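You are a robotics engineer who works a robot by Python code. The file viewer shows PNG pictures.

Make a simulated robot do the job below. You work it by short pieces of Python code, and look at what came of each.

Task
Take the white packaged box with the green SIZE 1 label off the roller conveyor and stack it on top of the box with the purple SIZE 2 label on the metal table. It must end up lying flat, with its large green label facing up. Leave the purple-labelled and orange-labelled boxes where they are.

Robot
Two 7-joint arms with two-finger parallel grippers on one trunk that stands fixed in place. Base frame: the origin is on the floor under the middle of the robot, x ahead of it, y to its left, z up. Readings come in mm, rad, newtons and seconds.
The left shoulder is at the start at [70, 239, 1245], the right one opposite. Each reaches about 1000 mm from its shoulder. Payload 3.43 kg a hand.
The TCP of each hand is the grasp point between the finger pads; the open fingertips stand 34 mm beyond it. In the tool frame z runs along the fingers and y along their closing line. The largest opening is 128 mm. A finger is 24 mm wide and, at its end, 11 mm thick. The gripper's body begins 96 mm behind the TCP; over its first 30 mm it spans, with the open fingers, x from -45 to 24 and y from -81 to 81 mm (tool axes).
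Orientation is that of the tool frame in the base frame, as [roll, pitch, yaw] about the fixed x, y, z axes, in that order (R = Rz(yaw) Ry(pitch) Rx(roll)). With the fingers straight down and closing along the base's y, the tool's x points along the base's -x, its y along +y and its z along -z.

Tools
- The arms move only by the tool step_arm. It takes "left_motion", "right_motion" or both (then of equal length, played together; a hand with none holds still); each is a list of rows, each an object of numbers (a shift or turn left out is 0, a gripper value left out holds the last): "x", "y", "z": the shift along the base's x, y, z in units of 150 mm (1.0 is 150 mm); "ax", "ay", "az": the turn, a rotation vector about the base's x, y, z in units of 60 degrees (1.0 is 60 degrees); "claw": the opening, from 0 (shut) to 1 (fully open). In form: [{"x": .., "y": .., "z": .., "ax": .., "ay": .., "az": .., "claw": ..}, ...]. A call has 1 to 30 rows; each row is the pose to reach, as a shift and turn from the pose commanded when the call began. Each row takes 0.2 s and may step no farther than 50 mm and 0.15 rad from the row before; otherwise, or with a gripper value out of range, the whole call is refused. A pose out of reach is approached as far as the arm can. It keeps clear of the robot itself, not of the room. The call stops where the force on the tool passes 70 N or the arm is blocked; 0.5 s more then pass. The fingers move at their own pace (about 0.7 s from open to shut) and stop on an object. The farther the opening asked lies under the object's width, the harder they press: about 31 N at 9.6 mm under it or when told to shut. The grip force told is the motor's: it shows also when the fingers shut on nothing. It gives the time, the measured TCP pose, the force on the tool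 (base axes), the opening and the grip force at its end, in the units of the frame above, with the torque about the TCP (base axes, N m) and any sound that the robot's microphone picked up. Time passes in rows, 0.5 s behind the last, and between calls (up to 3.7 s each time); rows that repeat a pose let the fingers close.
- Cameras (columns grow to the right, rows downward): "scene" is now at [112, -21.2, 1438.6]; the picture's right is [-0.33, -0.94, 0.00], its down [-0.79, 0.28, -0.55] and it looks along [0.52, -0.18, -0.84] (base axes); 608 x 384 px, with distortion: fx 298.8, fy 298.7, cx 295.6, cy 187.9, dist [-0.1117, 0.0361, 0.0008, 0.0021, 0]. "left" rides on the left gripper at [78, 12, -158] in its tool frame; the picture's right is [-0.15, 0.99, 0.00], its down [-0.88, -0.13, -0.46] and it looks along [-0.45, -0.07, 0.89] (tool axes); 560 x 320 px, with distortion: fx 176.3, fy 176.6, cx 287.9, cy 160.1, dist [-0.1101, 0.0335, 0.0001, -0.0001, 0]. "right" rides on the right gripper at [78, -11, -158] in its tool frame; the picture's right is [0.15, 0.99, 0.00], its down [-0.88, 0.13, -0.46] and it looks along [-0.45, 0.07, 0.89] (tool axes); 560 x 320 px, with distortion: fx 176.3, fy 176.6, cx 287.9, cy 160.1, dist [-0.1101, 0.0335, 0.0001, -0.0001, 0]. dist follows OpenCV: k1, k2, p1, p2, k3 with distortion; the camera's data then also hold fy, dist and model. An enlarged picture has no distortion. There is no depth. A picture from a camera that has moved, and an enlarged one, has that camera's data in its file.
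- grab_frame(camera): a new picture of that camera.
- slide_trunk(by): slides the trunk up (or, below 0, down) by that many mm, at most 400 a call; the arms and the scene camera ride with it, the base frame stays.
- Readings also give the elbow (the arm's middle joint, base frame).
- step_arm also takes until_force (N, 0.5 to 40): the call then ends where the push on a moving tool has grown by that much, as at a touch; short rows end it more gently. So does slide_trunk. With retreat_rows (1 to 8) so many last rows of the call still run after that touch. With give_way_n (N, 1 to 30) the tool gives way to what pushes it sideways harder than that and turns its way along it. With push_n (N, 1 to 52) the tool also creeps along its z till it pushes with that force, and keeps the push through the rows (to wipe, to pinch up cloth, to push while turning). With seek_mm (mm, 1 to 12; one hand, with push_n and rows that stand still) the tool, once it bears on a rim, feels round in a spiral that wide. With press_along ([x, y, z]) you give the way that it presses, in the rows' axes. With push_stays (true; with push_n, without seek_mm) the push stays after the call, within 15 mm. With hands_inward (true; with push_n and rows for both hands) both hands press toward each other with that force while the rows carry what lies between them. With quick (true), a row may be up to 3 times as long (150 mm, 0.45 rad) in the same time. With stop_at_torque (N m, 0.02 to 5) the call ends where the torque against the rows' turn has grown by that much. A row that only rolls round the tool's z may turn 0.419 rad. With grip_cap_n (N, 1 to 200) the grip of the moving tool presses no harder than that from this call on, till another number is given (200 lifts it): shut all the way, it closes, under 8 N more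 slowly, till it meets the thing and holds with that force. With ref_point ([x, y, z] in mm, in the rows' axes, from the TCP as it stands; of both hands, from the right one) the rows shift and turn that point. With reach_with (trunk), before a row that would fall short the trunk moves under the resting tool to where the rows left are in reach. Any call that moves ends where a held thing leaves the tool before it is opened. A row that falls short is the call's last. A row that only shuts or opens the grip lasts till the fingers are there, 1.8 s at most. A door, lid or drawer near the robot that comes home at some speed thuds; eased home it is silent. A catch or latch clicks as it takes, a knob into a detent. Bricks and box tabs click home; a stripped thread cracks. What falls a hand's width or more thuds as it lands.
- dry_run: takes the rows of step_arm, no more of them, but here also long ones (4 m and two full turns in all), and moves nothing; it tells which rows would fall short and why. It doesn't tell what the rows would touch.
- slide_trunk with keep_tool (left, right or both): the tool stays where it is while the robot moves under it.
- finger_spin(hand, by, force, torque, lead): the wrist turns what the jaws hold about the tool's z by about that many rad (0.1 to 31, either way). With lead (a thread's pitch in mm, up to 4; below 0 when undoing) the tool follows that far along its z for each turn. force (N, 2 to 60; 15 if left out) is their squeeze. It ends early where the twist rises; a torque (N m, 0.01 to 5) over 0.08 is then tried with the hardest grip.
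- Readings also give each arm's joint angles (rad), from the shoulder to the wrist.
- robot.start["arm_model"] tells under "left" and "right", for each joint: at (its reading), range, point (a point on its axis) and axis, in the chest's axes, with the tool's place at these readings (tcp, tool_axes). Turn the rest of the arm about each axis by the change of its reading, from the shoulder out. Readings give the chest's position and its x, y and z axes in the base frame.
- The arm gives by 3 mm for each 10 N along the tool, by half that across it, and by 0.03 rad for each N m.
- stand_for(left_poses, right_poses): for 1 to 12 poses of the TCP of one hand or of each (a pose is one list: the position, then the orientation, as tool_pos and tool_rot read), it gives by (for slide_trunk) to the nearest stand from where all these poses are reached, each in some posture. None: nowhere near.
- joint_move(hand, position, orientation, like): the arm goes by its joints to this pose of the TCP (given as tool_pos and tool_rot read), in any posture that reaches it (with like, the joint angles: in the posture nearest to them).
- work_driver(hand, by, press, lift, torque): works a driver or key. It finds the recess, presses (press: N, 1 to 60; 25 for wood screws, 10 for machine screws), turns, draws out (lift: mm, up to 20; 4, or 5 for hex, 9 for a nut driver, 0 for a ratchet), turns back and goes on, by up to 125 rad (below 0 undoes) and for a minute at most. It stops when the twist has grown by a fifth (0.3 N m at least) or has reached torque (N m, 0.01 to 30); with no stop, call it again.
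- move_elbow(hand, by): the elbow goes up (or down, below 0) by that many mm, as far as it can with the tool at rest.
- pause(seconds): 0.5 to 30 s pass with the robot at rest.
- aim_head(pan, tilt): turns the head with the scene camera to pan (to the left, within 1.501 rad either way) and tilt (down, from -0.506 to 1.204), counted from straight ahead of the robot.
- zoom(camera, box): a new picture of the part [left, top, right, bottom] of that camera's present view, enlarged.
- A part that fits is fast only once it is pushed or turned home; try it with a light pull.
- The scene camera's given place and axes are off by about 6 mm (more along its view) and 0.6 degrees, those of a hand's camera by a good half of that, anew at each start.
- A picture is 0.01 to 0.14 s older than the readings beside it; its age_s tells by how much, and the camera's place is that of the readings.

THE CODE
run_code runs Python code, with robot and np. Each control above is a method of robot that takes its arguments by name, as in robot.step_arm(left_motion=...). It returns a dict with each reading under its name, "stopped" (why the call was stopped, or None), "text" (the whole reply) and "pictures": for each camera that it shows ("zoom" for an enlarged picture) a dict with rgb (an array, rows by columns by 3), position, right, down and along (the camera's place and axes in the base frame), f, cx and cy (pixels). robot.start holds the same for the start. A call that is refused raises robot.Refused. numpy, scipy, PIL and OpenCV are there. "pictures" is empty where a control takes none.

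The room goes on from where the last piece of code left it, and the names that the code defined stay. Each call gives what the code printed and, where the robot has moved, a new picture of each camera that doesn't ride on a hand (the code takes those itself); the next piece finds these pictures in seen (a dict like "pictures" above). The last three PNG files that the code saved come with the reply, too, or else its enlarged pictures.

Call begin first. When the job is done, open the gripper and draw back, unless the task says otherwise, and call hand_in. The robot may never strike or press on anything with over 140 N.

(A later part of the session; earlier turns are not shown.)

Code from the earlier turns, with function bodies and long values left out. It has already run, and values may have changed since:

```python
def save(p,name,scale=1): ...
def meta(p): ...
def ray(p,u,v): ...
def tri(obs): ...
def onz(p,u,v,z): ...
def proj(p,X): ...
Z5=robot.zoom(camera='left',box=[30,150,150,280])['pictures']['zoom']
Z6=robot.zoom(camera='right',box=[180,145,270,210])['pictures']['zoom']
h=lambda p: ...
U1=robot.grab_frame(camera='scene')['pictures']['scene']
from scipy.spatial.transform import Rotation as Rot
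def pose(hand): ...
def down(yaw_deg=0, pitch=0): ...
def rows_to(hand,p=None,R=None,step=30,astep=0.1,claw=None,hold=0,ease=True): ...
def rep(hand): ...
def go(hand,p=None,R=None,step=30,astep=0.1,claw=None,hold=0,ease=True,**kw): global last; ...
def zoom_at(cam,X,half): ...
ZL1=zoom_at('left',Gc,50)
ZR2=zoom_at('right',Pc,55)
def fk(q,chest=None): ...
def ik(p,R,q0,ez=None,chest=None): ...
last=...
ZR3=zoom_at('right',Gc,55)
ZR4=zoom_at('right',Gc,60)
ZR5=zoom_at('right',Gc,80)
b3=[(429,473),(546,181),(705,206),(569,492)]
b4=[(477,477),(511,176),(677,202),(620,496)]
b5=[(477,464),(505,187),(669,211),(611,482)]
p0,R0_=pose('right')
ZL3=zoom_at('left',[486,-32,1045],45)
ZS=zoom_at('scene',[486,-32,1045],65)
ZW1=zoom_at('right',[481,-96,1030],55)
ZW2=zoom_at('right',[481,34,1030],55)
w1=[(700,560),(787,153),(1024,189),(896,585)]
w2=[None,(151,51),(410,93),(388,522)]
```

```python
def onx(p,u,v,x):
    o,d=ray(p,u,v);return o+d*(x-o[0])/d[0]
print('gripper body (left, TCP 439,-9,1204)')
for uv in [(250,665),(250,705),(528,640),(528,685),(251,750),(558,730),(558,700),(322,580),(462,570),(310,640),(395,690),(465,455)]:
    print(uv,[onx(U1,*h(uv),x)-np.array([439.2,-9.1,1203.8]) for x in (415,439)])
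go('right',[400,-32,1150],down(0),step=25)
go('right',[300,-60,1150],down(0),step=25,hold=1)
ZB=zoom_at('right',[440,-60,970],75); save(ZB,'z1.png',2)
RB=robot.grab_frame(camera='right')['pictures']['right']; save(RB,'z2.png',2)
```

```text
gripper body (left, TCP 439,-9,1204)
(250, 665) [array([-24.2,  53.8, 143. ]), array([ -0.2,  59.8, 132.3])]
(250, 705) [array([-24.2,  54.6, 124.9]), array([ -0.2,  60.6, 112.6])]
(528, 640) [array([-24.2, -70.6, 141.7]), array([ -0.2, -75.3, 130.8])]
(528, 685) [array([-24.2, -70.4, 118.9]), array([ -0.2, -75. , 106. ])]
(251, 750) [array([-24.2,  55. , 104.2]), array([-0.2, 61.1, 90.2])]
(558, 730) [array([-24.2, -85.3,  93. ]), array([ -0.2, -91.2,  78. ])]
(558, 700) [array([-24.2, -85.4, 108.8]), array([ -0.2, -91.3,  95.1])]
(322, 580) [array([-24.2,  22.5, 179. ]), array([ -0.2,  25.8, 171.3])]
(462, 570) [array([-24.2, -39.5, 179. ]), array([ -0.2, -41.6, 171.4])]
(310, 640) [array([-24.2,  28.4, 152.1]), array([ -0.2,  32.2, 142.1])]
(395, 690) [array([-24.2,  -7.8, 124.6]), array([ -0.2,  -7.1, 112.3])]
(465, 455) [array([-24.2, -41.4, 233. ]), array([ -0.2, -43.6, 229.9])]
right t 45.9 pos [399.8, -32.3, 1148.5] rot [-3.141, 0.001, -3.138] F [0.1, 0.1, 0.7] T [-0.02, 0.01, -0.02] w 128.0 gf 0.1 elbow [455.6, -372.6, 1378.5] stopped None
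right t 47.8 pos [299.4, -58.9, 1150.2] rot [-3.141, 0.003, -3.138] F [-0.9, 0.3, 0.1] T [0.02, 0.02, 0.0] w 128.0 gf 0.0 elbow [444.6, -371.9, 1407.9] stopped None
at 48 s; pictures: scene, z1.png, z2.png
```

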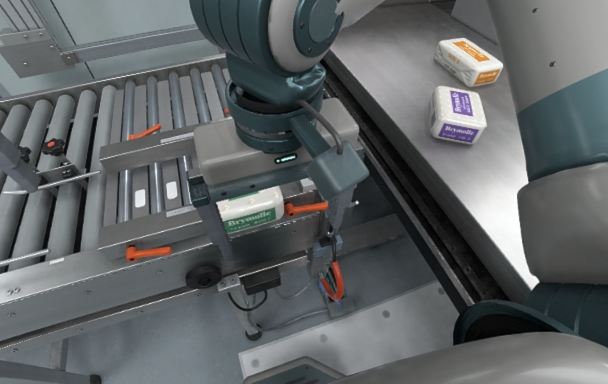

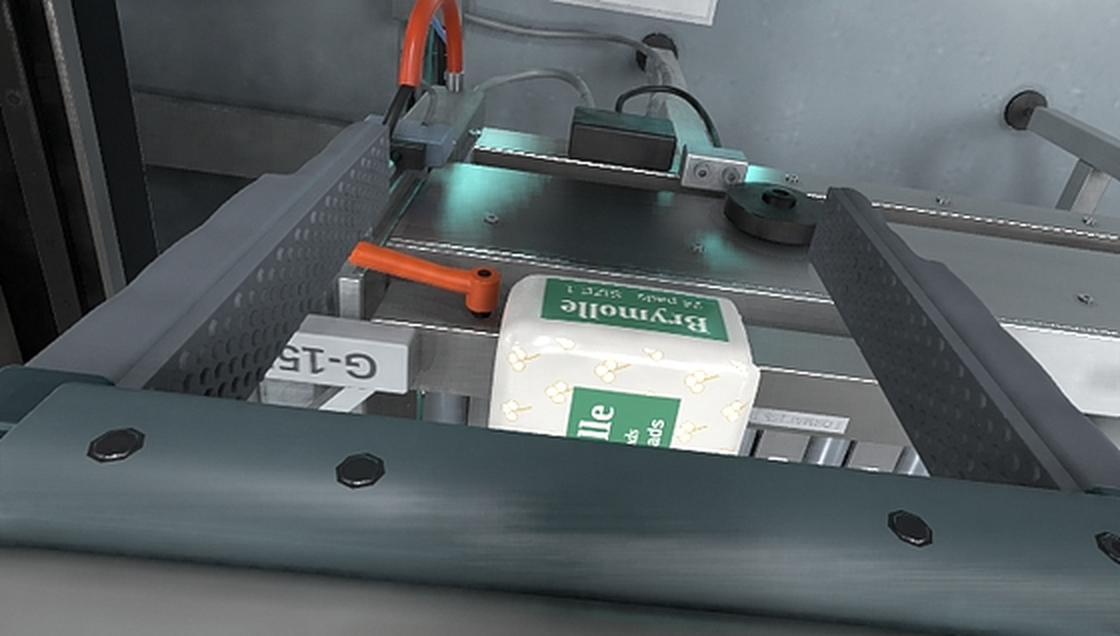

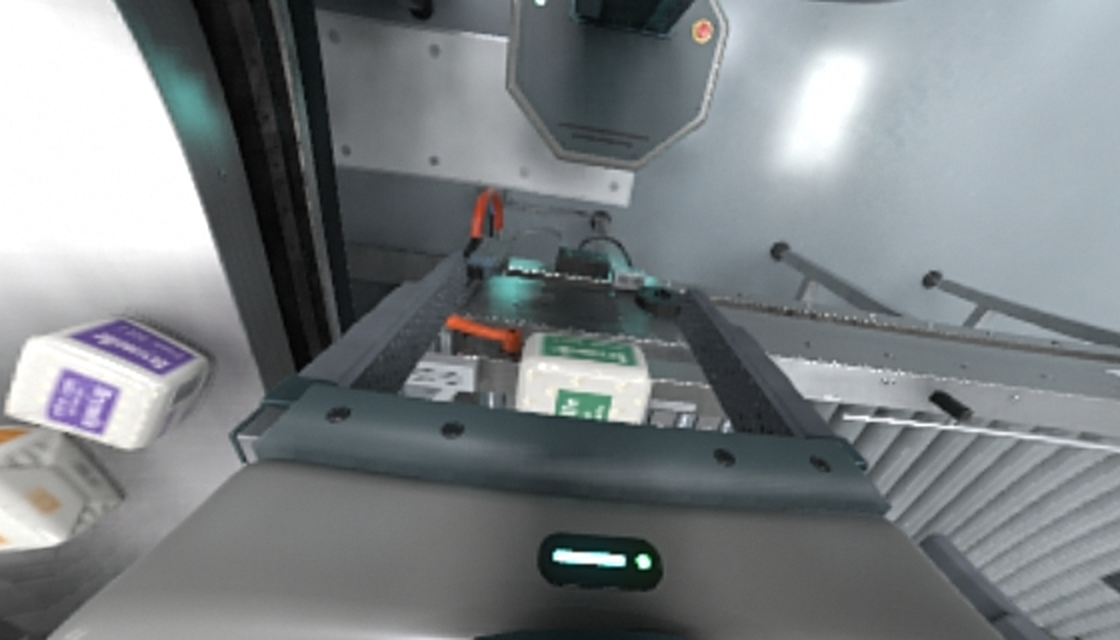

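```python
def line_xz(obs):
    A=[];b=[]
    for p,uv in obs:
        o,d=ray(p,*h(uv));n=np.array([d[2],-d[0]]);n/=np.linalg.norm(n);A.append(n);b.append(n@o[[0,2]])
    return np.linalg.lstsq(np.array(A),np.array(b),rcond=None)[0]
print('rail near edge',line_xz([(ZB,(800,372)),(ZW2,(700,207))]),line_xz([(ZB,(440,327)),(ZW1,(500,171))]))
print('ledge',line_xz([(ZB,(780,295)),(ZW2,(700,133))]),line_xz([(ZB,(440,257)),(ZW1,(430,87))]))
print('green label corners',tri([(ZB,*h((573,387))),(ZR5,*h(b5[1]))]),tri([(ZB,*h((678,398))),(ZR5,*h(b5[2]))]))
print('side label',[onx(ZB,*h(uv),403) for uv in [(541,317),(725,341),(548,279),(716,297),(630,280)]])
print('blue button',tri([(ZR5,*h((151,96))),(ZR4,*h((118,83))),(ZR3,*h((13,70))),(ZL1,*h((200,195)))]))
print('pin',tri([(ZR5,*h((48,34))),(ZR4,*h((17,12))),(ZL1,*h((82,172)))]))
print('table dot',tri([(Z5,*h((909,160))),(Z6,*h((971,438)))]))
def level(yaw,side):
    z=np.array([np.cos(np.radians(yaw)),np.sin(np.radians(yaw)),0]);y=np.array([0,0,side*1.]);x=np.cross(y,z)
    return Rot.from_matrix(np.c_[x,y,z])
np.set_printoptions(precision=2,suppress=True)
print(last['chest position'],last['right_joint angles'])
for psi in (0,20,35):
  for side in (1,-1):
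    print('psi',psi,'side',side,'cam dir',level(psi,side).as_matrix()[:,0])
    for name,tg,yw in [('pre',np.array([412,-55,1012.])-70*level(psi,1).as_matrix()[:,2],psi),('pick',(412,-55,1012),psi),('mid',(470,-350,1130),psi-15),('place',(515,-625,1010),psi-33.6)]:
      for cz in (1243,1400):
        x,e,el=ik(np.array(tg,float),level(yw,side),np.array([0.5,0.8,-0.8,2.0,-0.5,0.5,0 ]),None,chest=[-6,3,cz]);print('  ',name,cz,x,round(e,1),el.round())
```

```text
rail near edge [453.9 979. ] [453.6 979.2]
ledge [440.1 913.8] [440.  922.9]
green label corners (array([ 430.5,  -56.1, 1047.6]), [0.4, 0.4]) (array([ 430.3,   -4.9, 1046.5]), [0.0, 0.0])
side label [array([ 403. ,  -75.1, 1033.2]), array([ 403. ,   13.8, 1033.7]), array([403. , -74.5, 996.8]), array([403. ,  15.3, 992.6]), array([403. , -31. , 986.5])]
blue button (array([ 428.5, -218.5,  943.6]), [1.1, 1.2, 1.0, 3.2])
pin (array([ 410.7, -245.8,  960.3]), [1.3, 2.3, 3.2])
table dot (array([ 645.4, -509.7,  857.9]), [0.6, 0.6])
[-3.9, 5.0, 1242.6] [1.979, 0.391, -1.431, 2.473, -1.108, 1.45, -1.063]
psi 0 side 1 cam dir [0. 1. 0.]
   pre 1243 [-0.16  0.26 -1.28  2.51  1.67  1.3  -0.67] 8.3 [  13. -319.  824.]
   pre 1400 [-0.81 -0.21 -0.4   2.14  0.52  0.26  0.63] 0.0 [-212. -137. 1092.]
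   pick 1243 [-0.02  0.24 -1.13  2.5   1.92  1.3  -0.73] 0.0 [  75. -314.  819.]
   pick 1400 [-0.42  0.13 -0.72  2.11  1.55  0.69 -0.21] 0.0 [ -82. -273.  999.]
   mid 1243 [-0.01 -0.21  0.43  2.51  0.3  -0.75  1.19] 76.6 [  96. -164.  820.]
   mid 1400 [-0.34 -0.18  0.32  2.47  0.2  -0.54  1.34] 0.0 [ -43. -171.  990.]
   place 1243 [-0.48  1.1   0.1   2.16  2.51  1.07  0.11] 0.0 [  10. -623. 1060.]
   place 1400 [-0.35  0.77 -0.04  1.81  2.09  0.8   0.27] 0.0 [  -5. -538. 1099.]
psi 0 side -1 cam dir [ 0. -1.  0.]
   pre 1243 [-0.95 -0.4  -0.56  2.51 -0.45 -0.08 -1.8 ] 8.4 [-231.  -56.  996.]
   pre 1400 [-0.47  0.25 -0.89  2.14 -1.72 -0.88 -0.11] 0.0 [-105. -319. 1015.]
   pick 1243 [-0.34  0.02 -0.82  2.5  -1.14 -0.86 -0.93] 0.0 [ -53. -226.  831.]
   pick 1400 [-0.38  0.17 -0.77  2.11 -1.57 -0.76 -0.21] 0.0 [ -67. -289.  995.]
   mid 1243 [-0.02 -0.18  0.41  2.51  0.26 -0.74 -1.9 ] 76.6 [  91. -174.  818.]
   mid 1400 [-0.39  0.53 -0.19  2.47 -0.84 -0.88 -0.46] 0.0 [ -42. -451. 1042.]
   place 1243 [-0.37  0.76  0.3   2.16 -0.5  -0.83 -0.34] 0.0 [ -11. -541.  948.]
   place 1400 [-0.29  0.42  0.3   1.81 -0.97 -0.42 -0.14] 0.0 [ -12. -423. 1020.]
psi 20 side 1 cam dir [-0.34  0.94  0.  ]
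   pre 1243 [-0.74 -0.03 -0.37  2.51  0.48 -0.19  0.84] 38.3 [-195. -215.  905.]
   pre 1400 [-0.37  0.57 -0.93  2.24  1.59  0.69 -0.01] 0.0 [ -46. -450. 1043.]
   pick 1243 [-0.55 -0.24 -0.3   2.51  0.42 -0.51  0.85] 20.8 [-121. -130.  873.]
   pick 1400 [-0.12  0.54 -1.03  2.18  1.8   0.78 -0.1 ] 0.0 [  39. -438. 1020.]
   mid 1243 [-0.33  0.68  0.36  2.51  0.43 -0.55  1.98] 49.7 [  -9. -518.  925.]
   mid 1400 [-0.46  0.29  0.28  2.42  0.54 -0.42  1.46] 0.0 [ -85. -370. 1020.]
   place 1243 [-0.8   1.13  0.4   2.06  2.27  0.56  0.44] 0.0 [ -34. -632. 1102.]
   place 1400 [-0.38  0.56  0.36  1.71  0.86  0.07  1.35] 0.0 [ -36. -477. 1057.]
psi 20 side -1 cam dir [ 0.34 -0.94  0.  ]
   pre 1243 [-0.73 -0.02 -0.38  2.51  0.42 -0.19 -2.24] 38.4 [-194. -219.  904.]
   pre 1400 [-0.45  0.51 -0.81  2.24 -1.58 -0.57 -0.01] 0.0 [ -79. -428. 1043.]
   pick 1243 [-0.53 -0.18 -0.33  2.51  0.3  -0.49 -2.15] 20.9 [-118. -152.  866.]
   pick 1400 [-0.42  0.29 -0.61  2.18 -1.28 -0.34 -0.32] 0.0 [ -74. -346. 1009.]
   mid 1243 [-0.35  0.71  0.35  2.51  0.38 -0.54 -1.11] 49.7 [ -10. -526.  933.]
   mid 1400 [-0.53  0.76 -0.03  2.42 -0.72 -0.49 -0.26] 0.0 [ -60. -535. 1116.]
   place 1243 [-0.59  0.87  0.47  2.06 -0.43 -0.35 -0.19] 0.0 [ -52. -577. 1007.]
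   place 1400 [-0.35  0.5   0.42  1.71 -0.72  0.06 -0.27] 0.0 [ -31. -456. 1042.]
psi 35 side 1 cam dir [-0.57  0.82  0.  ]
   pre 1243 [-0.53  0.43 -0.35  2.51  0.49 -0.2   1.27] 39.4 [-104. -407.  887.]
   pre 1400 [-0.26  0.78 -0.93  2.25  1.56  0.5   0.24] 0.0 [   5. -522. 1083.]
   pick 1243 [-0.34  0.21 -0.36  2.51  0.43 -0.52  1.27] 21.7 [ -44. -318.  836.]
   pick 1400 [-0.41  0.34 -0.46  2.18  0.53 -0.1   1.14] 0.0 [ -68. -370. 1014.]
   mid 1243 [-0.56  0.97  0.47  2.51  0.54 -0.33  2.14] 16.6 [ -28. -602. 1033.]
   mid 1400 [-0.57  0.7   0.2   2.32  0.84 -0.14  1.44] 0.0 [ -77. -520. 1109.]
   place 1243 [-0.72  0.99  0.53  1.91  0.97  0.1   1.68] 0.0 [ -55. -607. 1058.]
   place 1400 [-0.49  0.99  0.02  1.57  0.92  0.48  1.64] 0.0 [ -12. -599. 1180.]
psi 35 side -1 cam dir [ 0.57 -0.82  0.  ]
   pre 1243 [-0.53  0.44 -0.36  2.51  0.43 -0.19 -1.81] 39.5 [-101. -411.  888.]
   pre 1400 [-0.3   0.75 -0.87  2.25 -1.59 -0.45  0.24] 0.0 [  -8. -515. 1080.]
   pick 1243 [-0.32  0.26 -0.4   2.51  0.32 -0.5  -1.74] 21.8 [ -34. -339.  838.]
   pick 1400 [-0.32  0.48 -0.63  2.18 -1.02 -0.17 -0.39] 0.0 [ -28. -421. 1023.]
   mid 1243 [-0.6   1.01  0.47  2.51  0.4  -0.31 -0.86] 16.6 [ -28. -610. 1049.]
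   mid 1400 [-0.6   0.84  0.12  2.32 -0.66 -0.11 -0.17] 0.0 [ -63. -561. 1148.]
   place 1243 [-0.64  0.91  0.55  1.91 -0.55  0.07  0.01] 0.0 [ -56. -589. 1027.]
   place 1400 [-0.38  0.63  0.41  1.57 -0.55  0.37 -0.33] 0.0 [ -27. -503. 1074.]
at 48 s; pictures: none, as the robot has not moved
```

```python
go('right',[420,-230,1170],down(0),step=30)
last=robot.slide_trunk(by=195);rep('right');rep('left');print(last['chest position'],last['trunk travel left (down, up)'])
eul=lambda R:[float(v) for v in R.as_euler('xyz')]
for psi in (0,10,20,30):
  for side in (-1,1):
    zz=level(psi,1).as_matrix()[:,2]
    poses=[[*map(float,np.array([412,-45,1012.])-60*zz),*eul(level(psi,side))],[412,-45,1012,*eul(level(psi,side))],[412,-45,1080,*eul(level(psi,side))],[515,-615,1008,*eul(level(psi-33.6,side))]]
    print(psi,side,robot.stand_for(right_poses=poses)['text'])
A=np.array(last['right_joint angles'])
for side,q0 in [(-1,[-0.1,0.7,-1.0,2.2,-1.6,-0.7,0]),(1,[-0.1,0.7,-1.0,2.2,1.6,0.7,0])]:
    psi=20
    for tg,yw in [((355,-66,1012),20),((412,-45,1012),20),((412,-45,1080),20),((470,-330,1100),5),((515,-615,1008),-13.6)]:
        x,e,el=ik(np.array(tg,float),level(yw,side),np.array(q0),1150);print(side,tg,x,round(e,1),el.round())
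    B,e,el=ik(np.array([430,-180,1150.]),level(20,side),np.array(q0),1170);print('B',B,e,el)
    for s in np.linspace(0,1,9):
        p,R,pts=fk(A+(B-A)*s);print('   ',p.round(),R.as_matrix()[:,2].round(2),pts[3].round(),pts[5].round())
```

```text
right t 50.5 pos [420.3, -231.4, 1170.7] rot [3.137, -0.001, 3.137] F [-0.6, -1.0, 0.6] T [0.01, 0.05, 0.01] w 128.0 gf 0.0 elbow [344.3, -557.5, 1338.1] stopped None
right t 53.4 pos [419.8, -231.3, 1365.7] rot [3.137, -0.001, 3.137] F [0.5, 0.1, -0.2] T [-0.02, -0.04, 0.01] w 128.0 gf 0.1 elbow [340.5, -558.4, 1532.0] stopped None
left t 53.4 pos [440.5, 300.6, 1397.8] rot [-3.139, -0.001, -3.141] F [0.1, 0.3, -0.2] T [0.05, 0.03, 0.02] w 128.2 gf 0.0 elbow [307.8, 585.6, 1527.1] stopped None
[-5.6, 5.2, 1435.6] [-918.0, 22.0]
0 -1 by: 0.0
0 1 by: -800.0
10 -1 by: 0.0
10 1 by: 0.0
20 -1 by: 0.0
20 1 by: 0.0
30 -1 by: 0.0
30 1 by: 0.0
-1 (355, -66, 1012) [ 0.83  0.36 -2.5   2.12 -1.16 -2.01  0.33] 0.3 [ 354. -369. 1141.]
-1 (412, -45, 1012) [ 0.84  0.41 -2.32  2.07 -1.1  -1.81  0.34] 0.0 [ 354. -387. 1150.]
-1 (412, -45, 1080) [ 0.79  0.52 -2.13  2.27 -1.13 -1.7   0.12] 0.0 [ 331. -425. 1150.]
-1 (470, -330, 1100) [-0.48  0.8  -0.26  2.27 -1.15 -0.56  0.12] 0.0 [ -42. -539. 1150.]
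-1 (515, -615, 1008) [-0.42  0.8   0.02  1.63 -1.7  -0.45  0.97] 0.0 [ -21. -545. 1150.]
B [-0.01  0.97 -1.    2.49 -1.1  -0.89 -0.04] 0.00031456707279706116 [  84.95 -574.96 1170.  ]
    [ 426. -234. 1362.] [-0.    0.01 -1.  ] [ 341. -556. 1532.] [ 427. -236. 1598.]
    [ 408. -156. 1305.] [-0.15  0.35 -0.93] [ 354. -558. 1467.] [ 443. -237. 1524.]
    [ 388.  -87. 1279.] [-0.24  0.65 -0.73] [ 351. -561. 1401.] [ 443. -239. 1450.]
    [ 378.  -37. 1274.] [-0.22  0.87 -0.45] [ 333. -563. 1338.] [ 430. -242. 1379.]
    [ 385.  -13. 1278.] [-0.08  0.98 -0.15] [ 301. -565. 1282.] [ 404. -245. 1315.]
    [ 407.  -16. 1274.] [0.17 0.98 0.07] [ 258. -568. 1235.] [ 367. -248. 1257.]
    [ 431.  -49. 1252.] [0.47 0.86 0.18] [ 205. -570. 1200.] [ 320. -252. 1210.]
    [ 444. -105. 1208.] [0.75 0.64 0.15] [ 146. -573. 1178.] [ 266. -256. 1174.]
    [ 430. -180. 1150.] [0.94 0.34 0.  ] [  85. -575. 1170.] [ 208. -261. 1150.]
1 (355, -66, 1012) [ 0.83  0.36 -2.5   2.12  1.98  2.01  0.33] 0.3 [ 354. -369. 1141.]
1 (412, -45, 1012) [ 0.84  0.41 -2.32  2.07  2.05  1.81  0.34] 0.0 [ 354. -387. 1150.]
1 (412, -45, 1080) [ 0.79  0.52 -2.13  2.27  2.01  1.7   0.12] 0.0 [ 331. -425. 1150.]
1 (470, -330, 1100) [-0.48  0.8  -0.26  2.27  1.99  0.56  0.12] 0.0 [ -42. -539. 1150.]
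1 (515, -615, 1008) [-0.42  0.8   0.02  1.63  1.44  0.45  0.97] 0.0 [ -21. -546. 1150.]
B [-0.01  0.97 -1.    2.49  2.04  0.89 -0.04] 0.00029889729011547874 [  84.99 -574.96 1170.  ]
    [ 426. -234. 1362.] [-0.    0.01 -1.  ] [ 341. -556. 1532.] [ 427. -236. 1598.]
    [ 314. -197. 1330.] [-0.54  0.17 -0.82] [ 354. -558. 1467.] [ 443. -237. 1524.]
    [ 232. -174. 1367.] [-0.89  0.28 -0.35] [ 351. -561. 1401.] [ 443. -239. 1450.]
    [ 213. -167. 1435.] [-0.92  0.31  0.24] [ 333. -563. 1338.] [ 430. -242. 1379.]
    [ 260. -172. 1487.] [-0.61  0.31  0.73] [ 301. -565. 1282.] [ 404. -245. 1315.]
    [ 346. -183. 1483.] [-0.09  0.28  0.96] [ 258. -568. 1235.] [ 367. -248. 1257.]
    [ 427. -191. 1411.] [0.45 0.26 0.85] [ 205. -570. 1200.] [ 320. -252. 1210.]
    [ 463. -191. 1288.] [0.83 0.28 0.48] [ 146. -573. 1178.] [ 266. -256. 1174.]
    [ 430. -180. 1150.] [0.94 0.34 0.  ] [  85. -575. 1170.] [ 208. -261. 1150.]
at 53 s; pictures: scene
```

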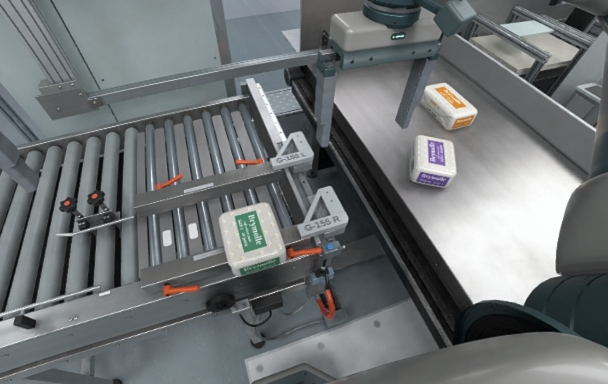

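```python
B,e,el=ik(np.array([420,-130,1160.]),level(20,-1),np.array([0.2,0.8,-1.3,2.4,-1.2,-1.1,0]),1160);print(B,e,el)
last=robot.joint_move(hand='right',position=[420,-130,1160],orientation=eul(level(20,-1)),like=[float(v) for v in B]);rep('right');print(last['right_joint angles'])
def path_rows(hand,wps,step=40,astep=0.13):
    p0,R0=pose(hand);rows=[];pa,Ra=p0,R0
    for p,R in wps:
        p=np.array(p,float);w=(R*Ra.inv()).as_rotvec()
        n=int(max(1,np.ceil(np.linalg.norm(p-pa)/step),np.ceil(np.linalg.norm(w)/astep)))
        for i in range(1,n+1):
            pp=pa+(p-pa)*i/n;RR=Rot.from_rotvec(w*i/n)*Ra
            rows.append(dict(zip(['x','y','z','ax','ay','az'],[float(v) for v in np.r_[(pp-p0)/150,(RR*R0.inv()).as_rotvec()/(np.pi/3)]])))
        pa,Ra=p,R
    return rows
for psi in (10,20,25):
    zz=level(psi,1).as_matrix()[:,2];g=np.array([412,-45,1012.])
    rows=path_rows('right',[(g-65*zz+[0,0,110],level(psi,-1)),(g-65*zz,level(psi,-1)),(g,level(psi,-1)),(g+[0,0,90],level(psi,-1)),((490,-350,1100),level(psi-15,-1)),((515,-615,1100),level(psi-33.6,-1)),((515,-615,1008),level(psi-33.6,-1))],step=50)
    print(psi,len(rows),robot.dry_run(right_motion=rows[:30])['text'])
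```

```text
[ 0.37  0.88 -1.5   2.51 -1.12 -1.2  -0.07] 4.186836259676784 [ 180.75 -548.08 1159.98]
right t 59.1 pos [420.8, -130.5, 1158.6] rot [-1.567, -0.002, -1.216] F [0.0, 0.2, -1.0] T [0.0, 0.02, -0.01] w 128.0 gf 0.0 elbow [296.2, -530.7, 1221.9] stopped None
[0.857, 0.827, -2.075, 2.506, -1.133, -1.536, 0.115]
10 25 every row is in reach
20 25 every row is in reach
25 24 every row is in reach
at 59 s; pictures: scene
```

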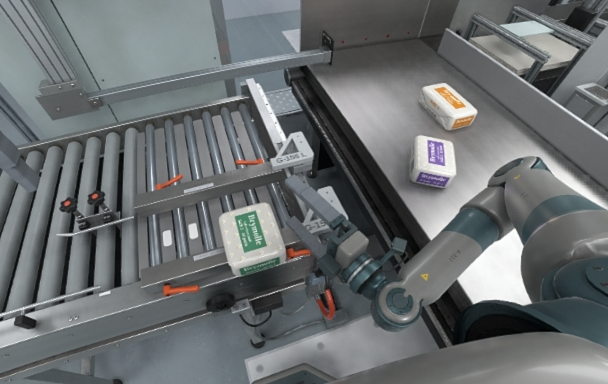

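```python
PSI=15;RG=level(PSI,-1);zz=RG.as_matrix()[:,2]
go('right',[345,-62,1130],RG,step=25,claw=100/128);print(last['right_joint angles'])
go('right',[345,-62,1013],RG,step=20,hold=1);print(last['right_joint angles'])
RC=robot.grab_frame(camera='right')['pictures']['right']; save(RC,'z1.png',2)
ZS=zoom_at('scene',[410,-45,1013],55); save(ZS,'z2.png',2)
ZL=zoom_at('left',[410,-45,1013],35); save(ZL,'z3.png',2)
```

```text
right t 60.8 pos [345.0, -61.1, 1128.7] rot [-1.563, 0.002, -1.316] F [0.1, -0.5, 0.6] T [-0.01, 0.01, -0.04] w 100.0 gf 0.0 elbow [240.2, -442.3, 1099.5] stopped None
[0.501, 0.56, -1.96, 2.436, -1.321, -1.702, -0.164]
right t 63.0 pos [345.7, -63.2, 1012.8] rot [-1.572, 0.001, -1.314] F [0.6, -0.4, 0.9] T [-0.01, -0.02, 0.0] w 100.0 gf 0.0 elbow [223.7, -439.2, 1089.4] stopped None
[0.449, 0.555, -1.99, 2.103, -1.349, -1.644, 0.143]
at 63 s; pictures: scene, z1.png, z2.png, z3.png
```

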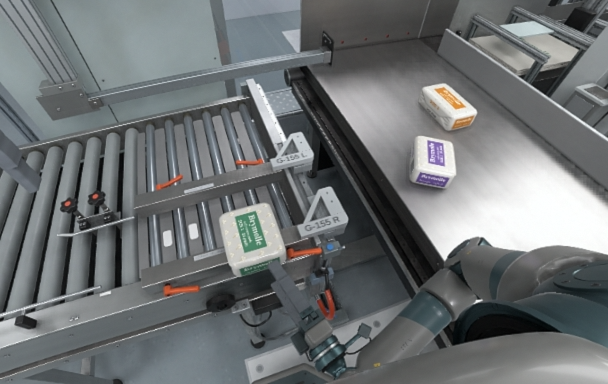

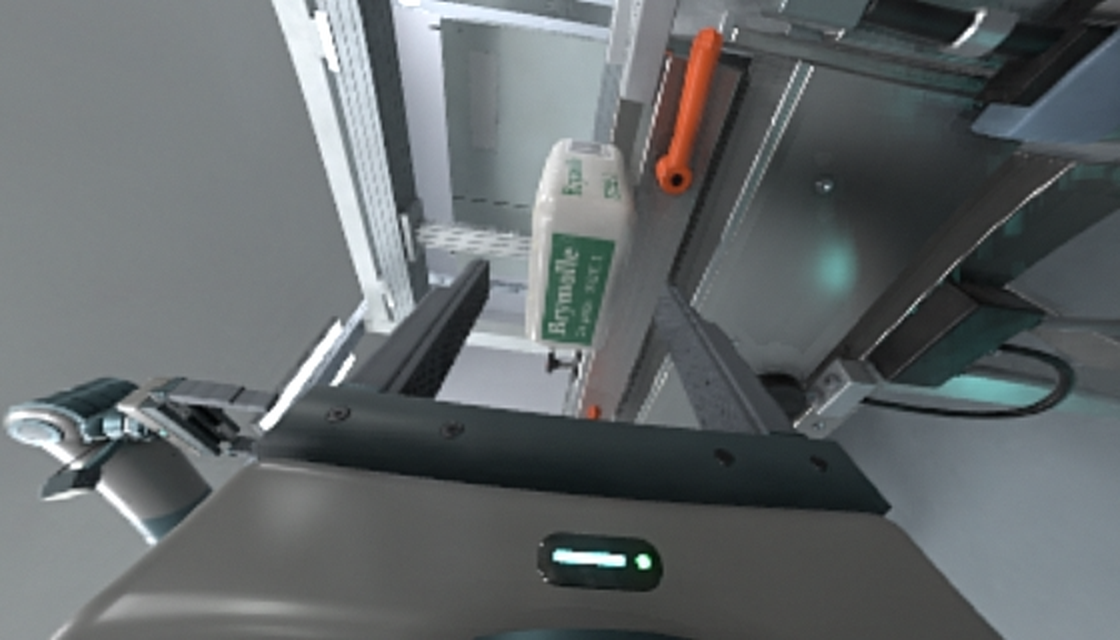

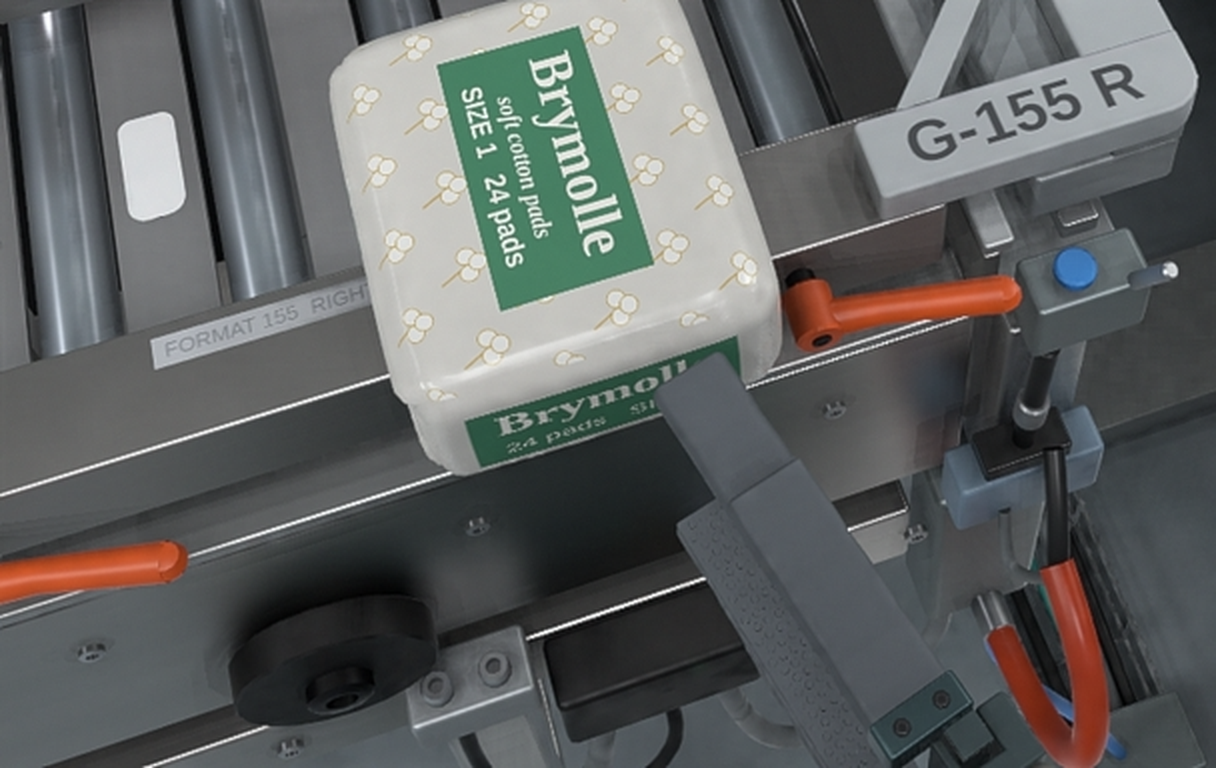

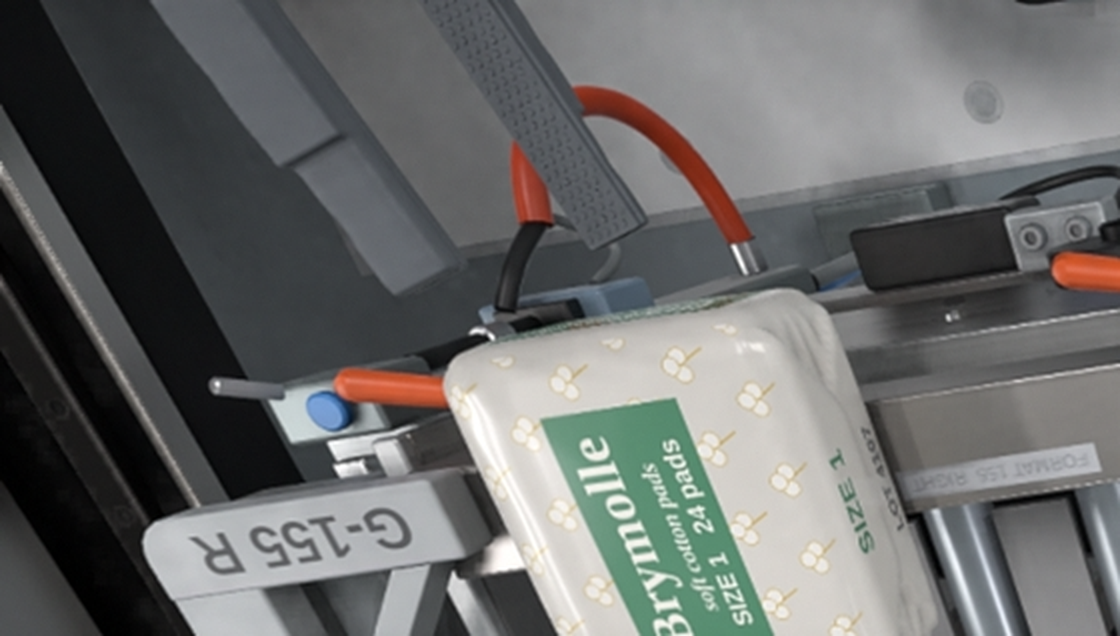

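```python
np.set_printoptions(precision=1,suppress=True)
print([onx(RC,*h(uv),403) for uv in [(553,232),(615,240),(542,341),(591,346)]])
print([onx(RC,*h(uv),418) for uv in [(529,280),(532,220),(616,290),(633,225)]])
go('right',[385,-55.5,1013],RG,step=12)
go('right',[408,-49,1013],RG,step=5,until_force=4,ease=False)
ZC=zoom_at('right',[430,-45,1013],70); save(ZC,'z1.png',2)
ZS=zoom_at('scene',[430,-45,1013],50); save(ZS,'z2.png',2)
ZL=zoom_at('left',[430,-45,1013],30); save(ZL,'z3.png',2)
```

```text
[array([ 403. ,  -74.3, 1033.6]), array([403. , -75.1, 995.8]), array([ 403. ,   19.1, 1032.8]), array([403. ,  17.8, 994.6])]
[array([ 418. ,  -25.7, 1047.4]), array([ 418. ,  -72.7, 1048.2]), array([418. , -27.5, 984.1]), array([418. , -79.6, 984.3])]
right t 64.7 pos [384.3, -56.2, 1012.9] rot [-1.572, -0.001, -1.305] F [-0.5, 0.8, 0.6] T [0.0, -0.03, -0.02] w 100.0 gf 0.0 elbow [244.8, -437.3, 1100.1] stopped None
right t 66.2 pos [407.6, -47.3, 1013.6] rot [-1.572, -0.001, -1.305] F [0.8, 0.0, 0.0] T [-0.03, 0.0, 0.0] w 100.0 gf 0.1 elbow [256.8, -429.7, 1100.6] stopped None
at 66 s; pictures: scene, z1.png, z2.png, z3.png
```

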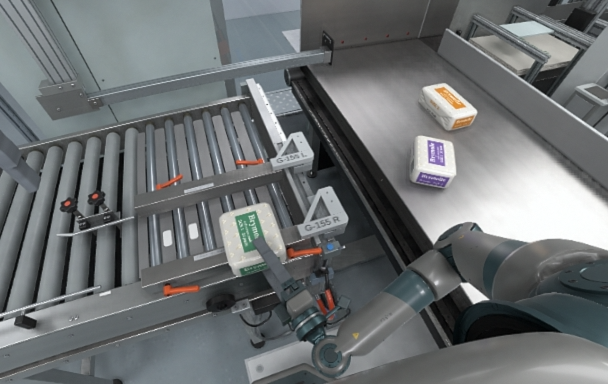

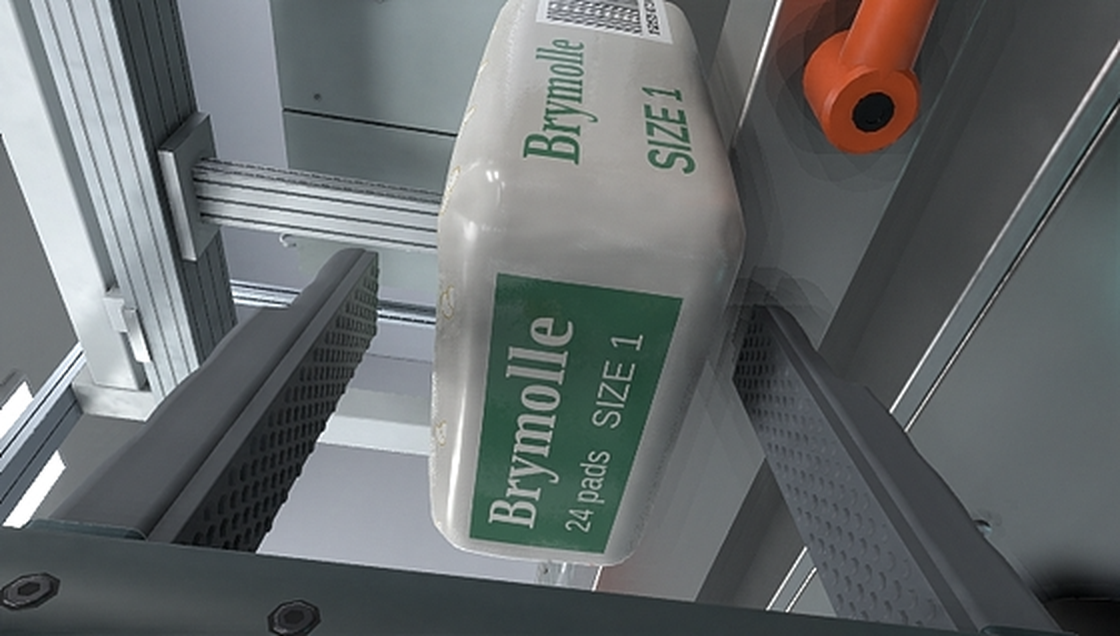

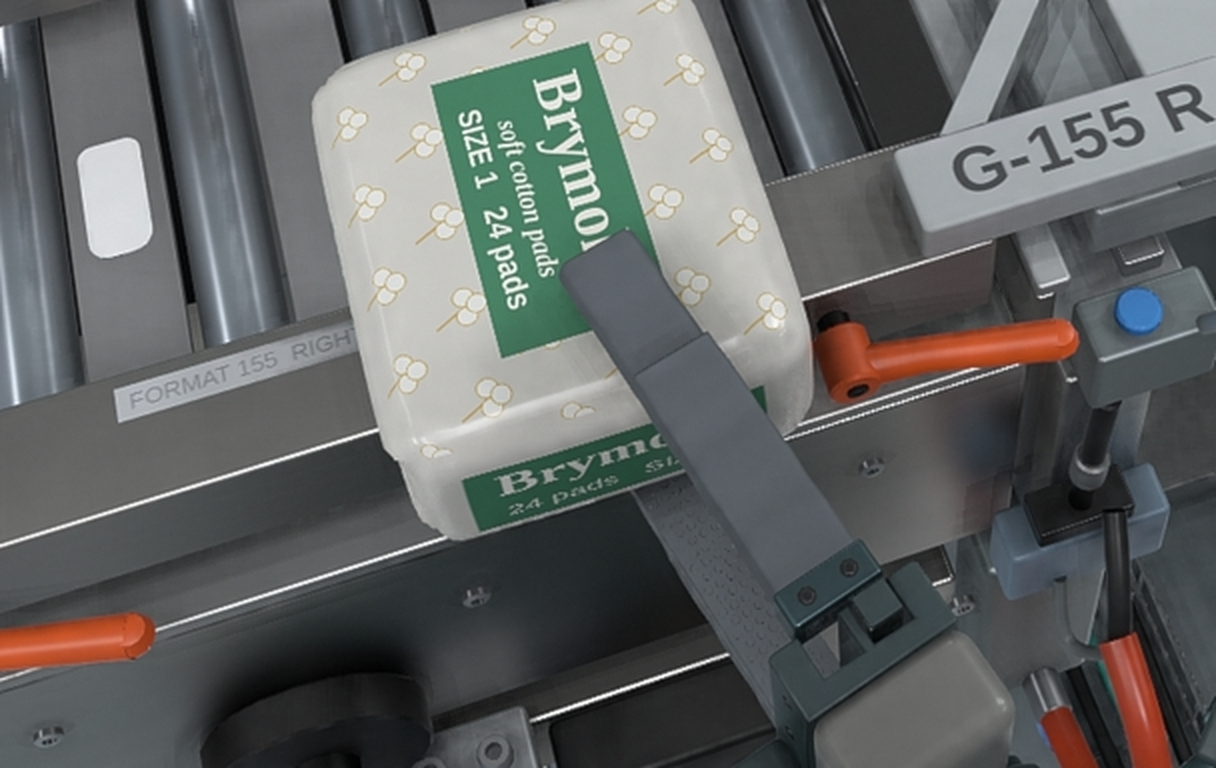

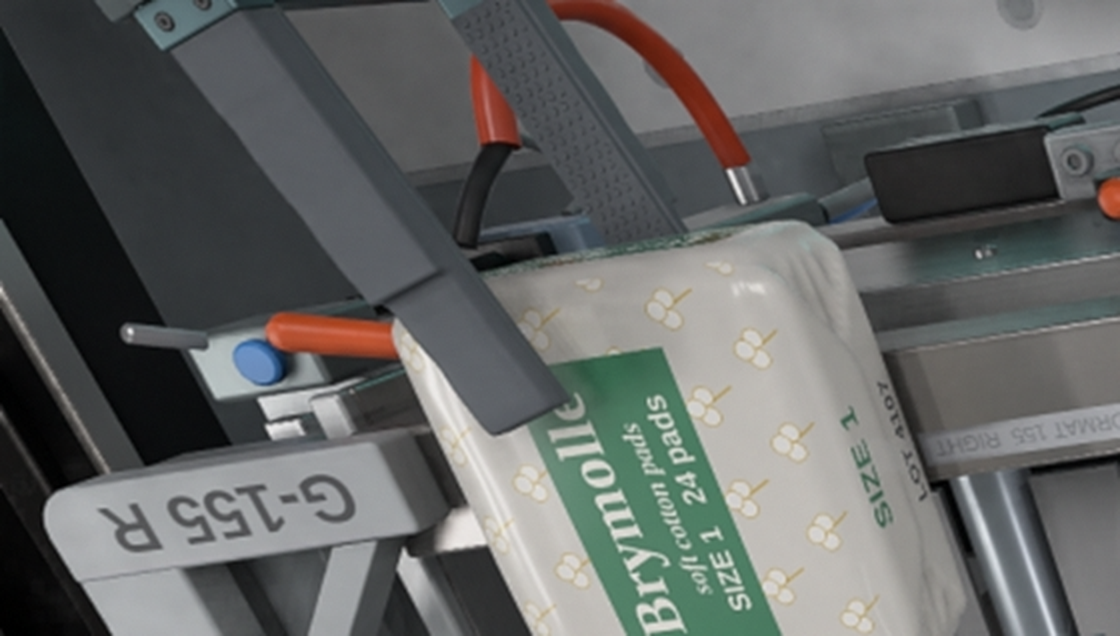

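```python
go('right',[410.5,-47.5,1014.2],RG,step=3,until_force=4,ease=False)
last=robot.step_arm(right_motion=[{'claw':c/128} for c in (92,85,79,74,70,66,62,58,54,50,50,50)]);rep('right')
last=robot.step_arm(right_motion=[{'claw':0}]*2);rep('right')
Pg,Rg=pose('right')
go('right',Pg+[0,0,15],None,step=4,hold=3)
ZC=zoom_at('right',[440,-45,1025],75); save(ZC,'z1.png',2)
ZS=zoom_at('scene',[460,-45,1025],50); save(ZS,'z2.png',2)
```

```text
right t 66.9 pos [411.0, -46.8, 1014.4] rot [-1.573, -0.002, -1.304] F [-0.6, 0.3, 0.0] T [0.01, 0.02, -0.01] w 100.0 gf 0.0 elbow [257.9, -430.9, 1101.6] stopped None
right t 69.8 pos [410.2, -48.3, 1014.0] rot [-1.575, 0.001, -1.311] F [0.0, 0.3, 0.2] T [-0.06, 0.1, 0.0] w 66.4 gf 30.3 elbow [255.3, -427.8, 1101.8] stopped None
right t 70.4 pos [410.2, -48.3, 1014.0] rot [-1.575, -0.001, -1.311] F [0.1, -0.2, 0.2] T [-0.04, 0.1, -0.01] w 66.4 gf 29.8 elbow [255.3, -427.8, 1101.8] stopped None
right t 72.3 pos [410.7, -47.8, 1029.9] rot [-1.576, 0.001, -1.311] F [-0.4, 0.4, -2.2] T [-0.03, 0.13, 0.01] w 66.4 gf 30.3 elbow [260.3, -433.8, 1103.4] stopped None
at 72 s; pictures: scene, z1.png, z2.png
```

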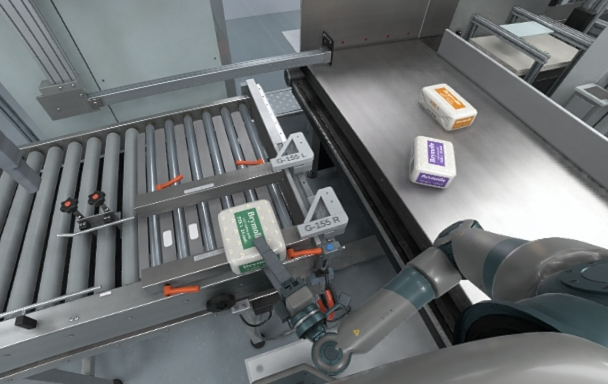

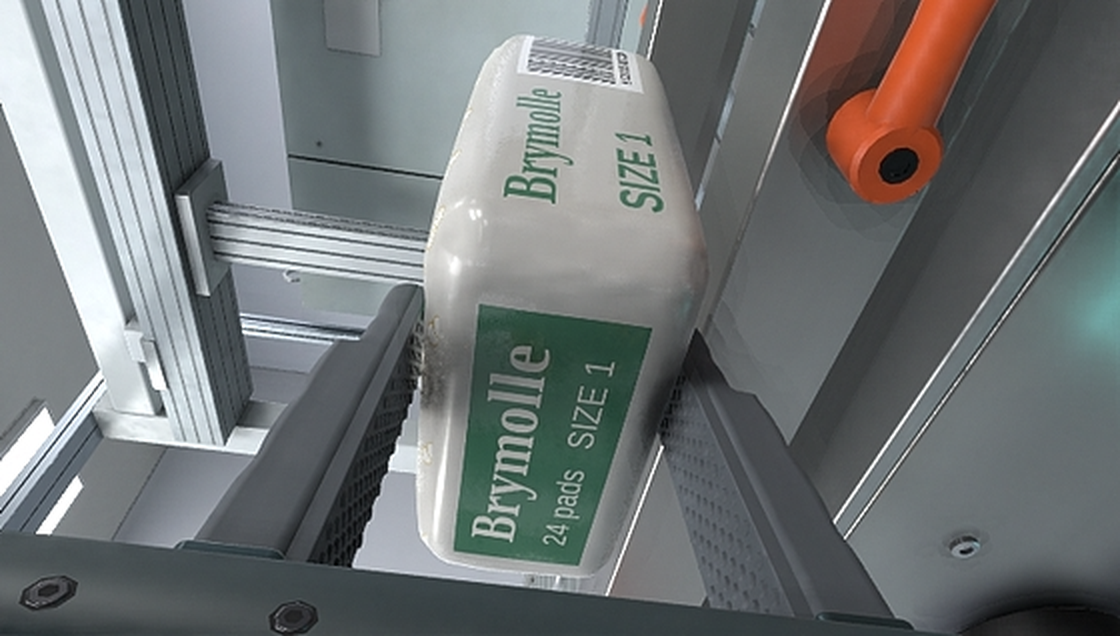

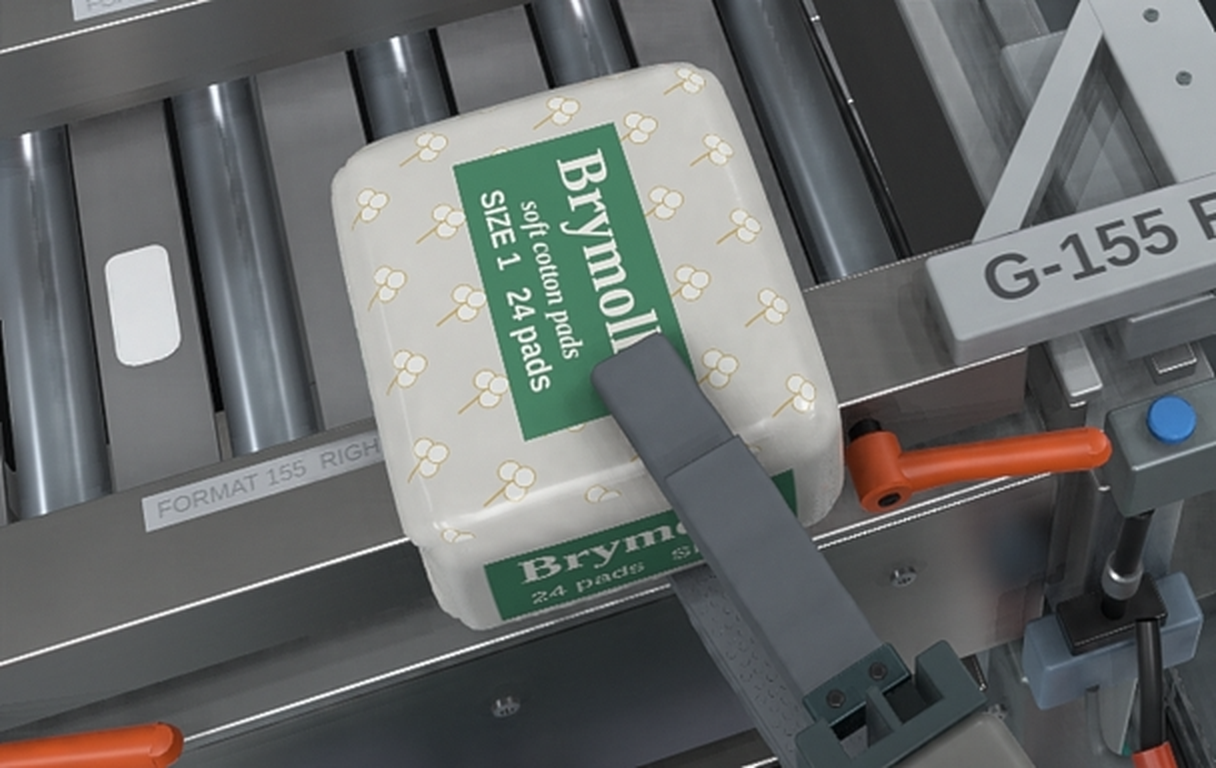

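```python
box_in_tool=Rg.inv().apply(np.array([480,-30,1013.5])-Pg);print(box_in_tool)
go('right',[411,-48,1110],RG,step=15,hold=1)
YAWP=-33.6;u=np.array([np.cos(np.radians(YAWP)),np.sin(np.radians(YAWP)),0]);v=np.array([-u[1],u[0],0])
RP=level(PSI+YAWP,-1)
Ptop=np.array([607.5,-665.7,974])
# purple length from the view straight above
for uv in [(450,55),(600,76),(735,99),(420,515),(550,536),(650,547),(388,200),(379,400),(765,220),(725,400)]:
    X=onz(ZR2,*h(uv),962)-Ptop;print(uv,round(X@u,1),round(X@v,1))
tcp_for=lambda off,z:np.r_[(Ptop-off*u-RP.apply(box_in_tool))[:2],z]
print(tcp_for(55,1100))
rows=path_rows('right',[((500,-330,1110),level(0,-1)),(tcp_for(55,1100),RP),(tcp_for(55,1008),RP),(tcp_for(110,1008),RP)])
print(robot.dry_run(right_motion=rows)['text'])
```

```text
[ 0.2  0.2 72.2]
right t 74.5 pos [411.4, -48.1, 1107.9] rot [-1.566, -0.001, -1.31] F [0.7, 0.0, -1.8] T [-0.07, 0.17, -0.02] w 66.4 gf 30.1 elbow [279.8, -442.3, 1121.0] stopped None
(450, 55) -82.9 -48.8
(600, 76) -84.1 1.4
(735, 99) -84.0 47.6
(420, 515) 82.2 -46.4
(550, 536) 83.8 7.6
(650, 547) 82.8 49.5
(388, 200) -35.5 -66.4
(379, 400) 36.7 -65.6
(765, 220) -48.3 66.7
(725, 400) 17.4 66.8
[ 493.4 -612.  1100. ]
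every row is in reach
at 74 s; pictures: scene
```

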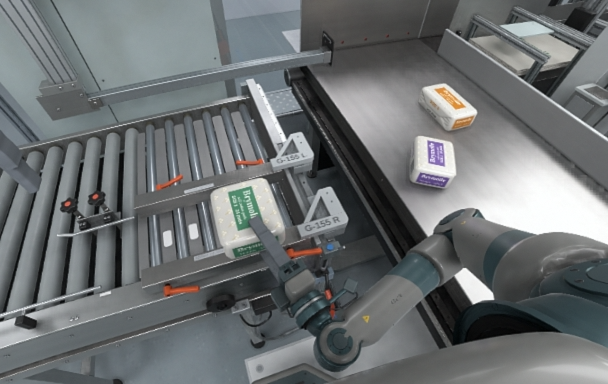

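```python
go('right',[500,-330,1110],level(0,-1),step=25);print(last['right_joint angles'])
if not last['stopped']:
    go('right',tcp_for(55,1090),RP,step=25,hold=1);print(last['right_joint angles'])
ZC=robot.grab_frame(camera='right')['pictures']['right']; save(ZC,'z1.png',2)
last=robot.aim_head(pan=-0.85,tilt=0.75)
ZS=zoom_at('scene',[560,-640,1010],50); save(ZS,'z2.png',2)
```

```text
right t 78.5 pos [500.5, -329.0, 1111.3] rot [-1.573, -0.001, -1.572] F [0.3, 0.3, -1.5] T [0.02, 0.18, -0.01] w 66.4 gf 29.7 elbow [203.7, -615.2, 1282.3] stopped None
[0.75, 1.145, -1.824, 2.257, -1.054, -1.424, 0.463]
right t 82.5 pos [493.0, -613.6, 1091.2] rot [-1.572, -0.003, -1.891] F [0.3, -0.6, -2.6] T [0.05, 0.1, -0.01] w 66.4 gf 30.6 elbow [122.4, -656.9, 1366.6] stopped None
[0.667, 1.431, -1.733, 1.887, -1.018, -1.293, 0.962]
at 84 s; pictures: scene, z1.png, z2.png
```

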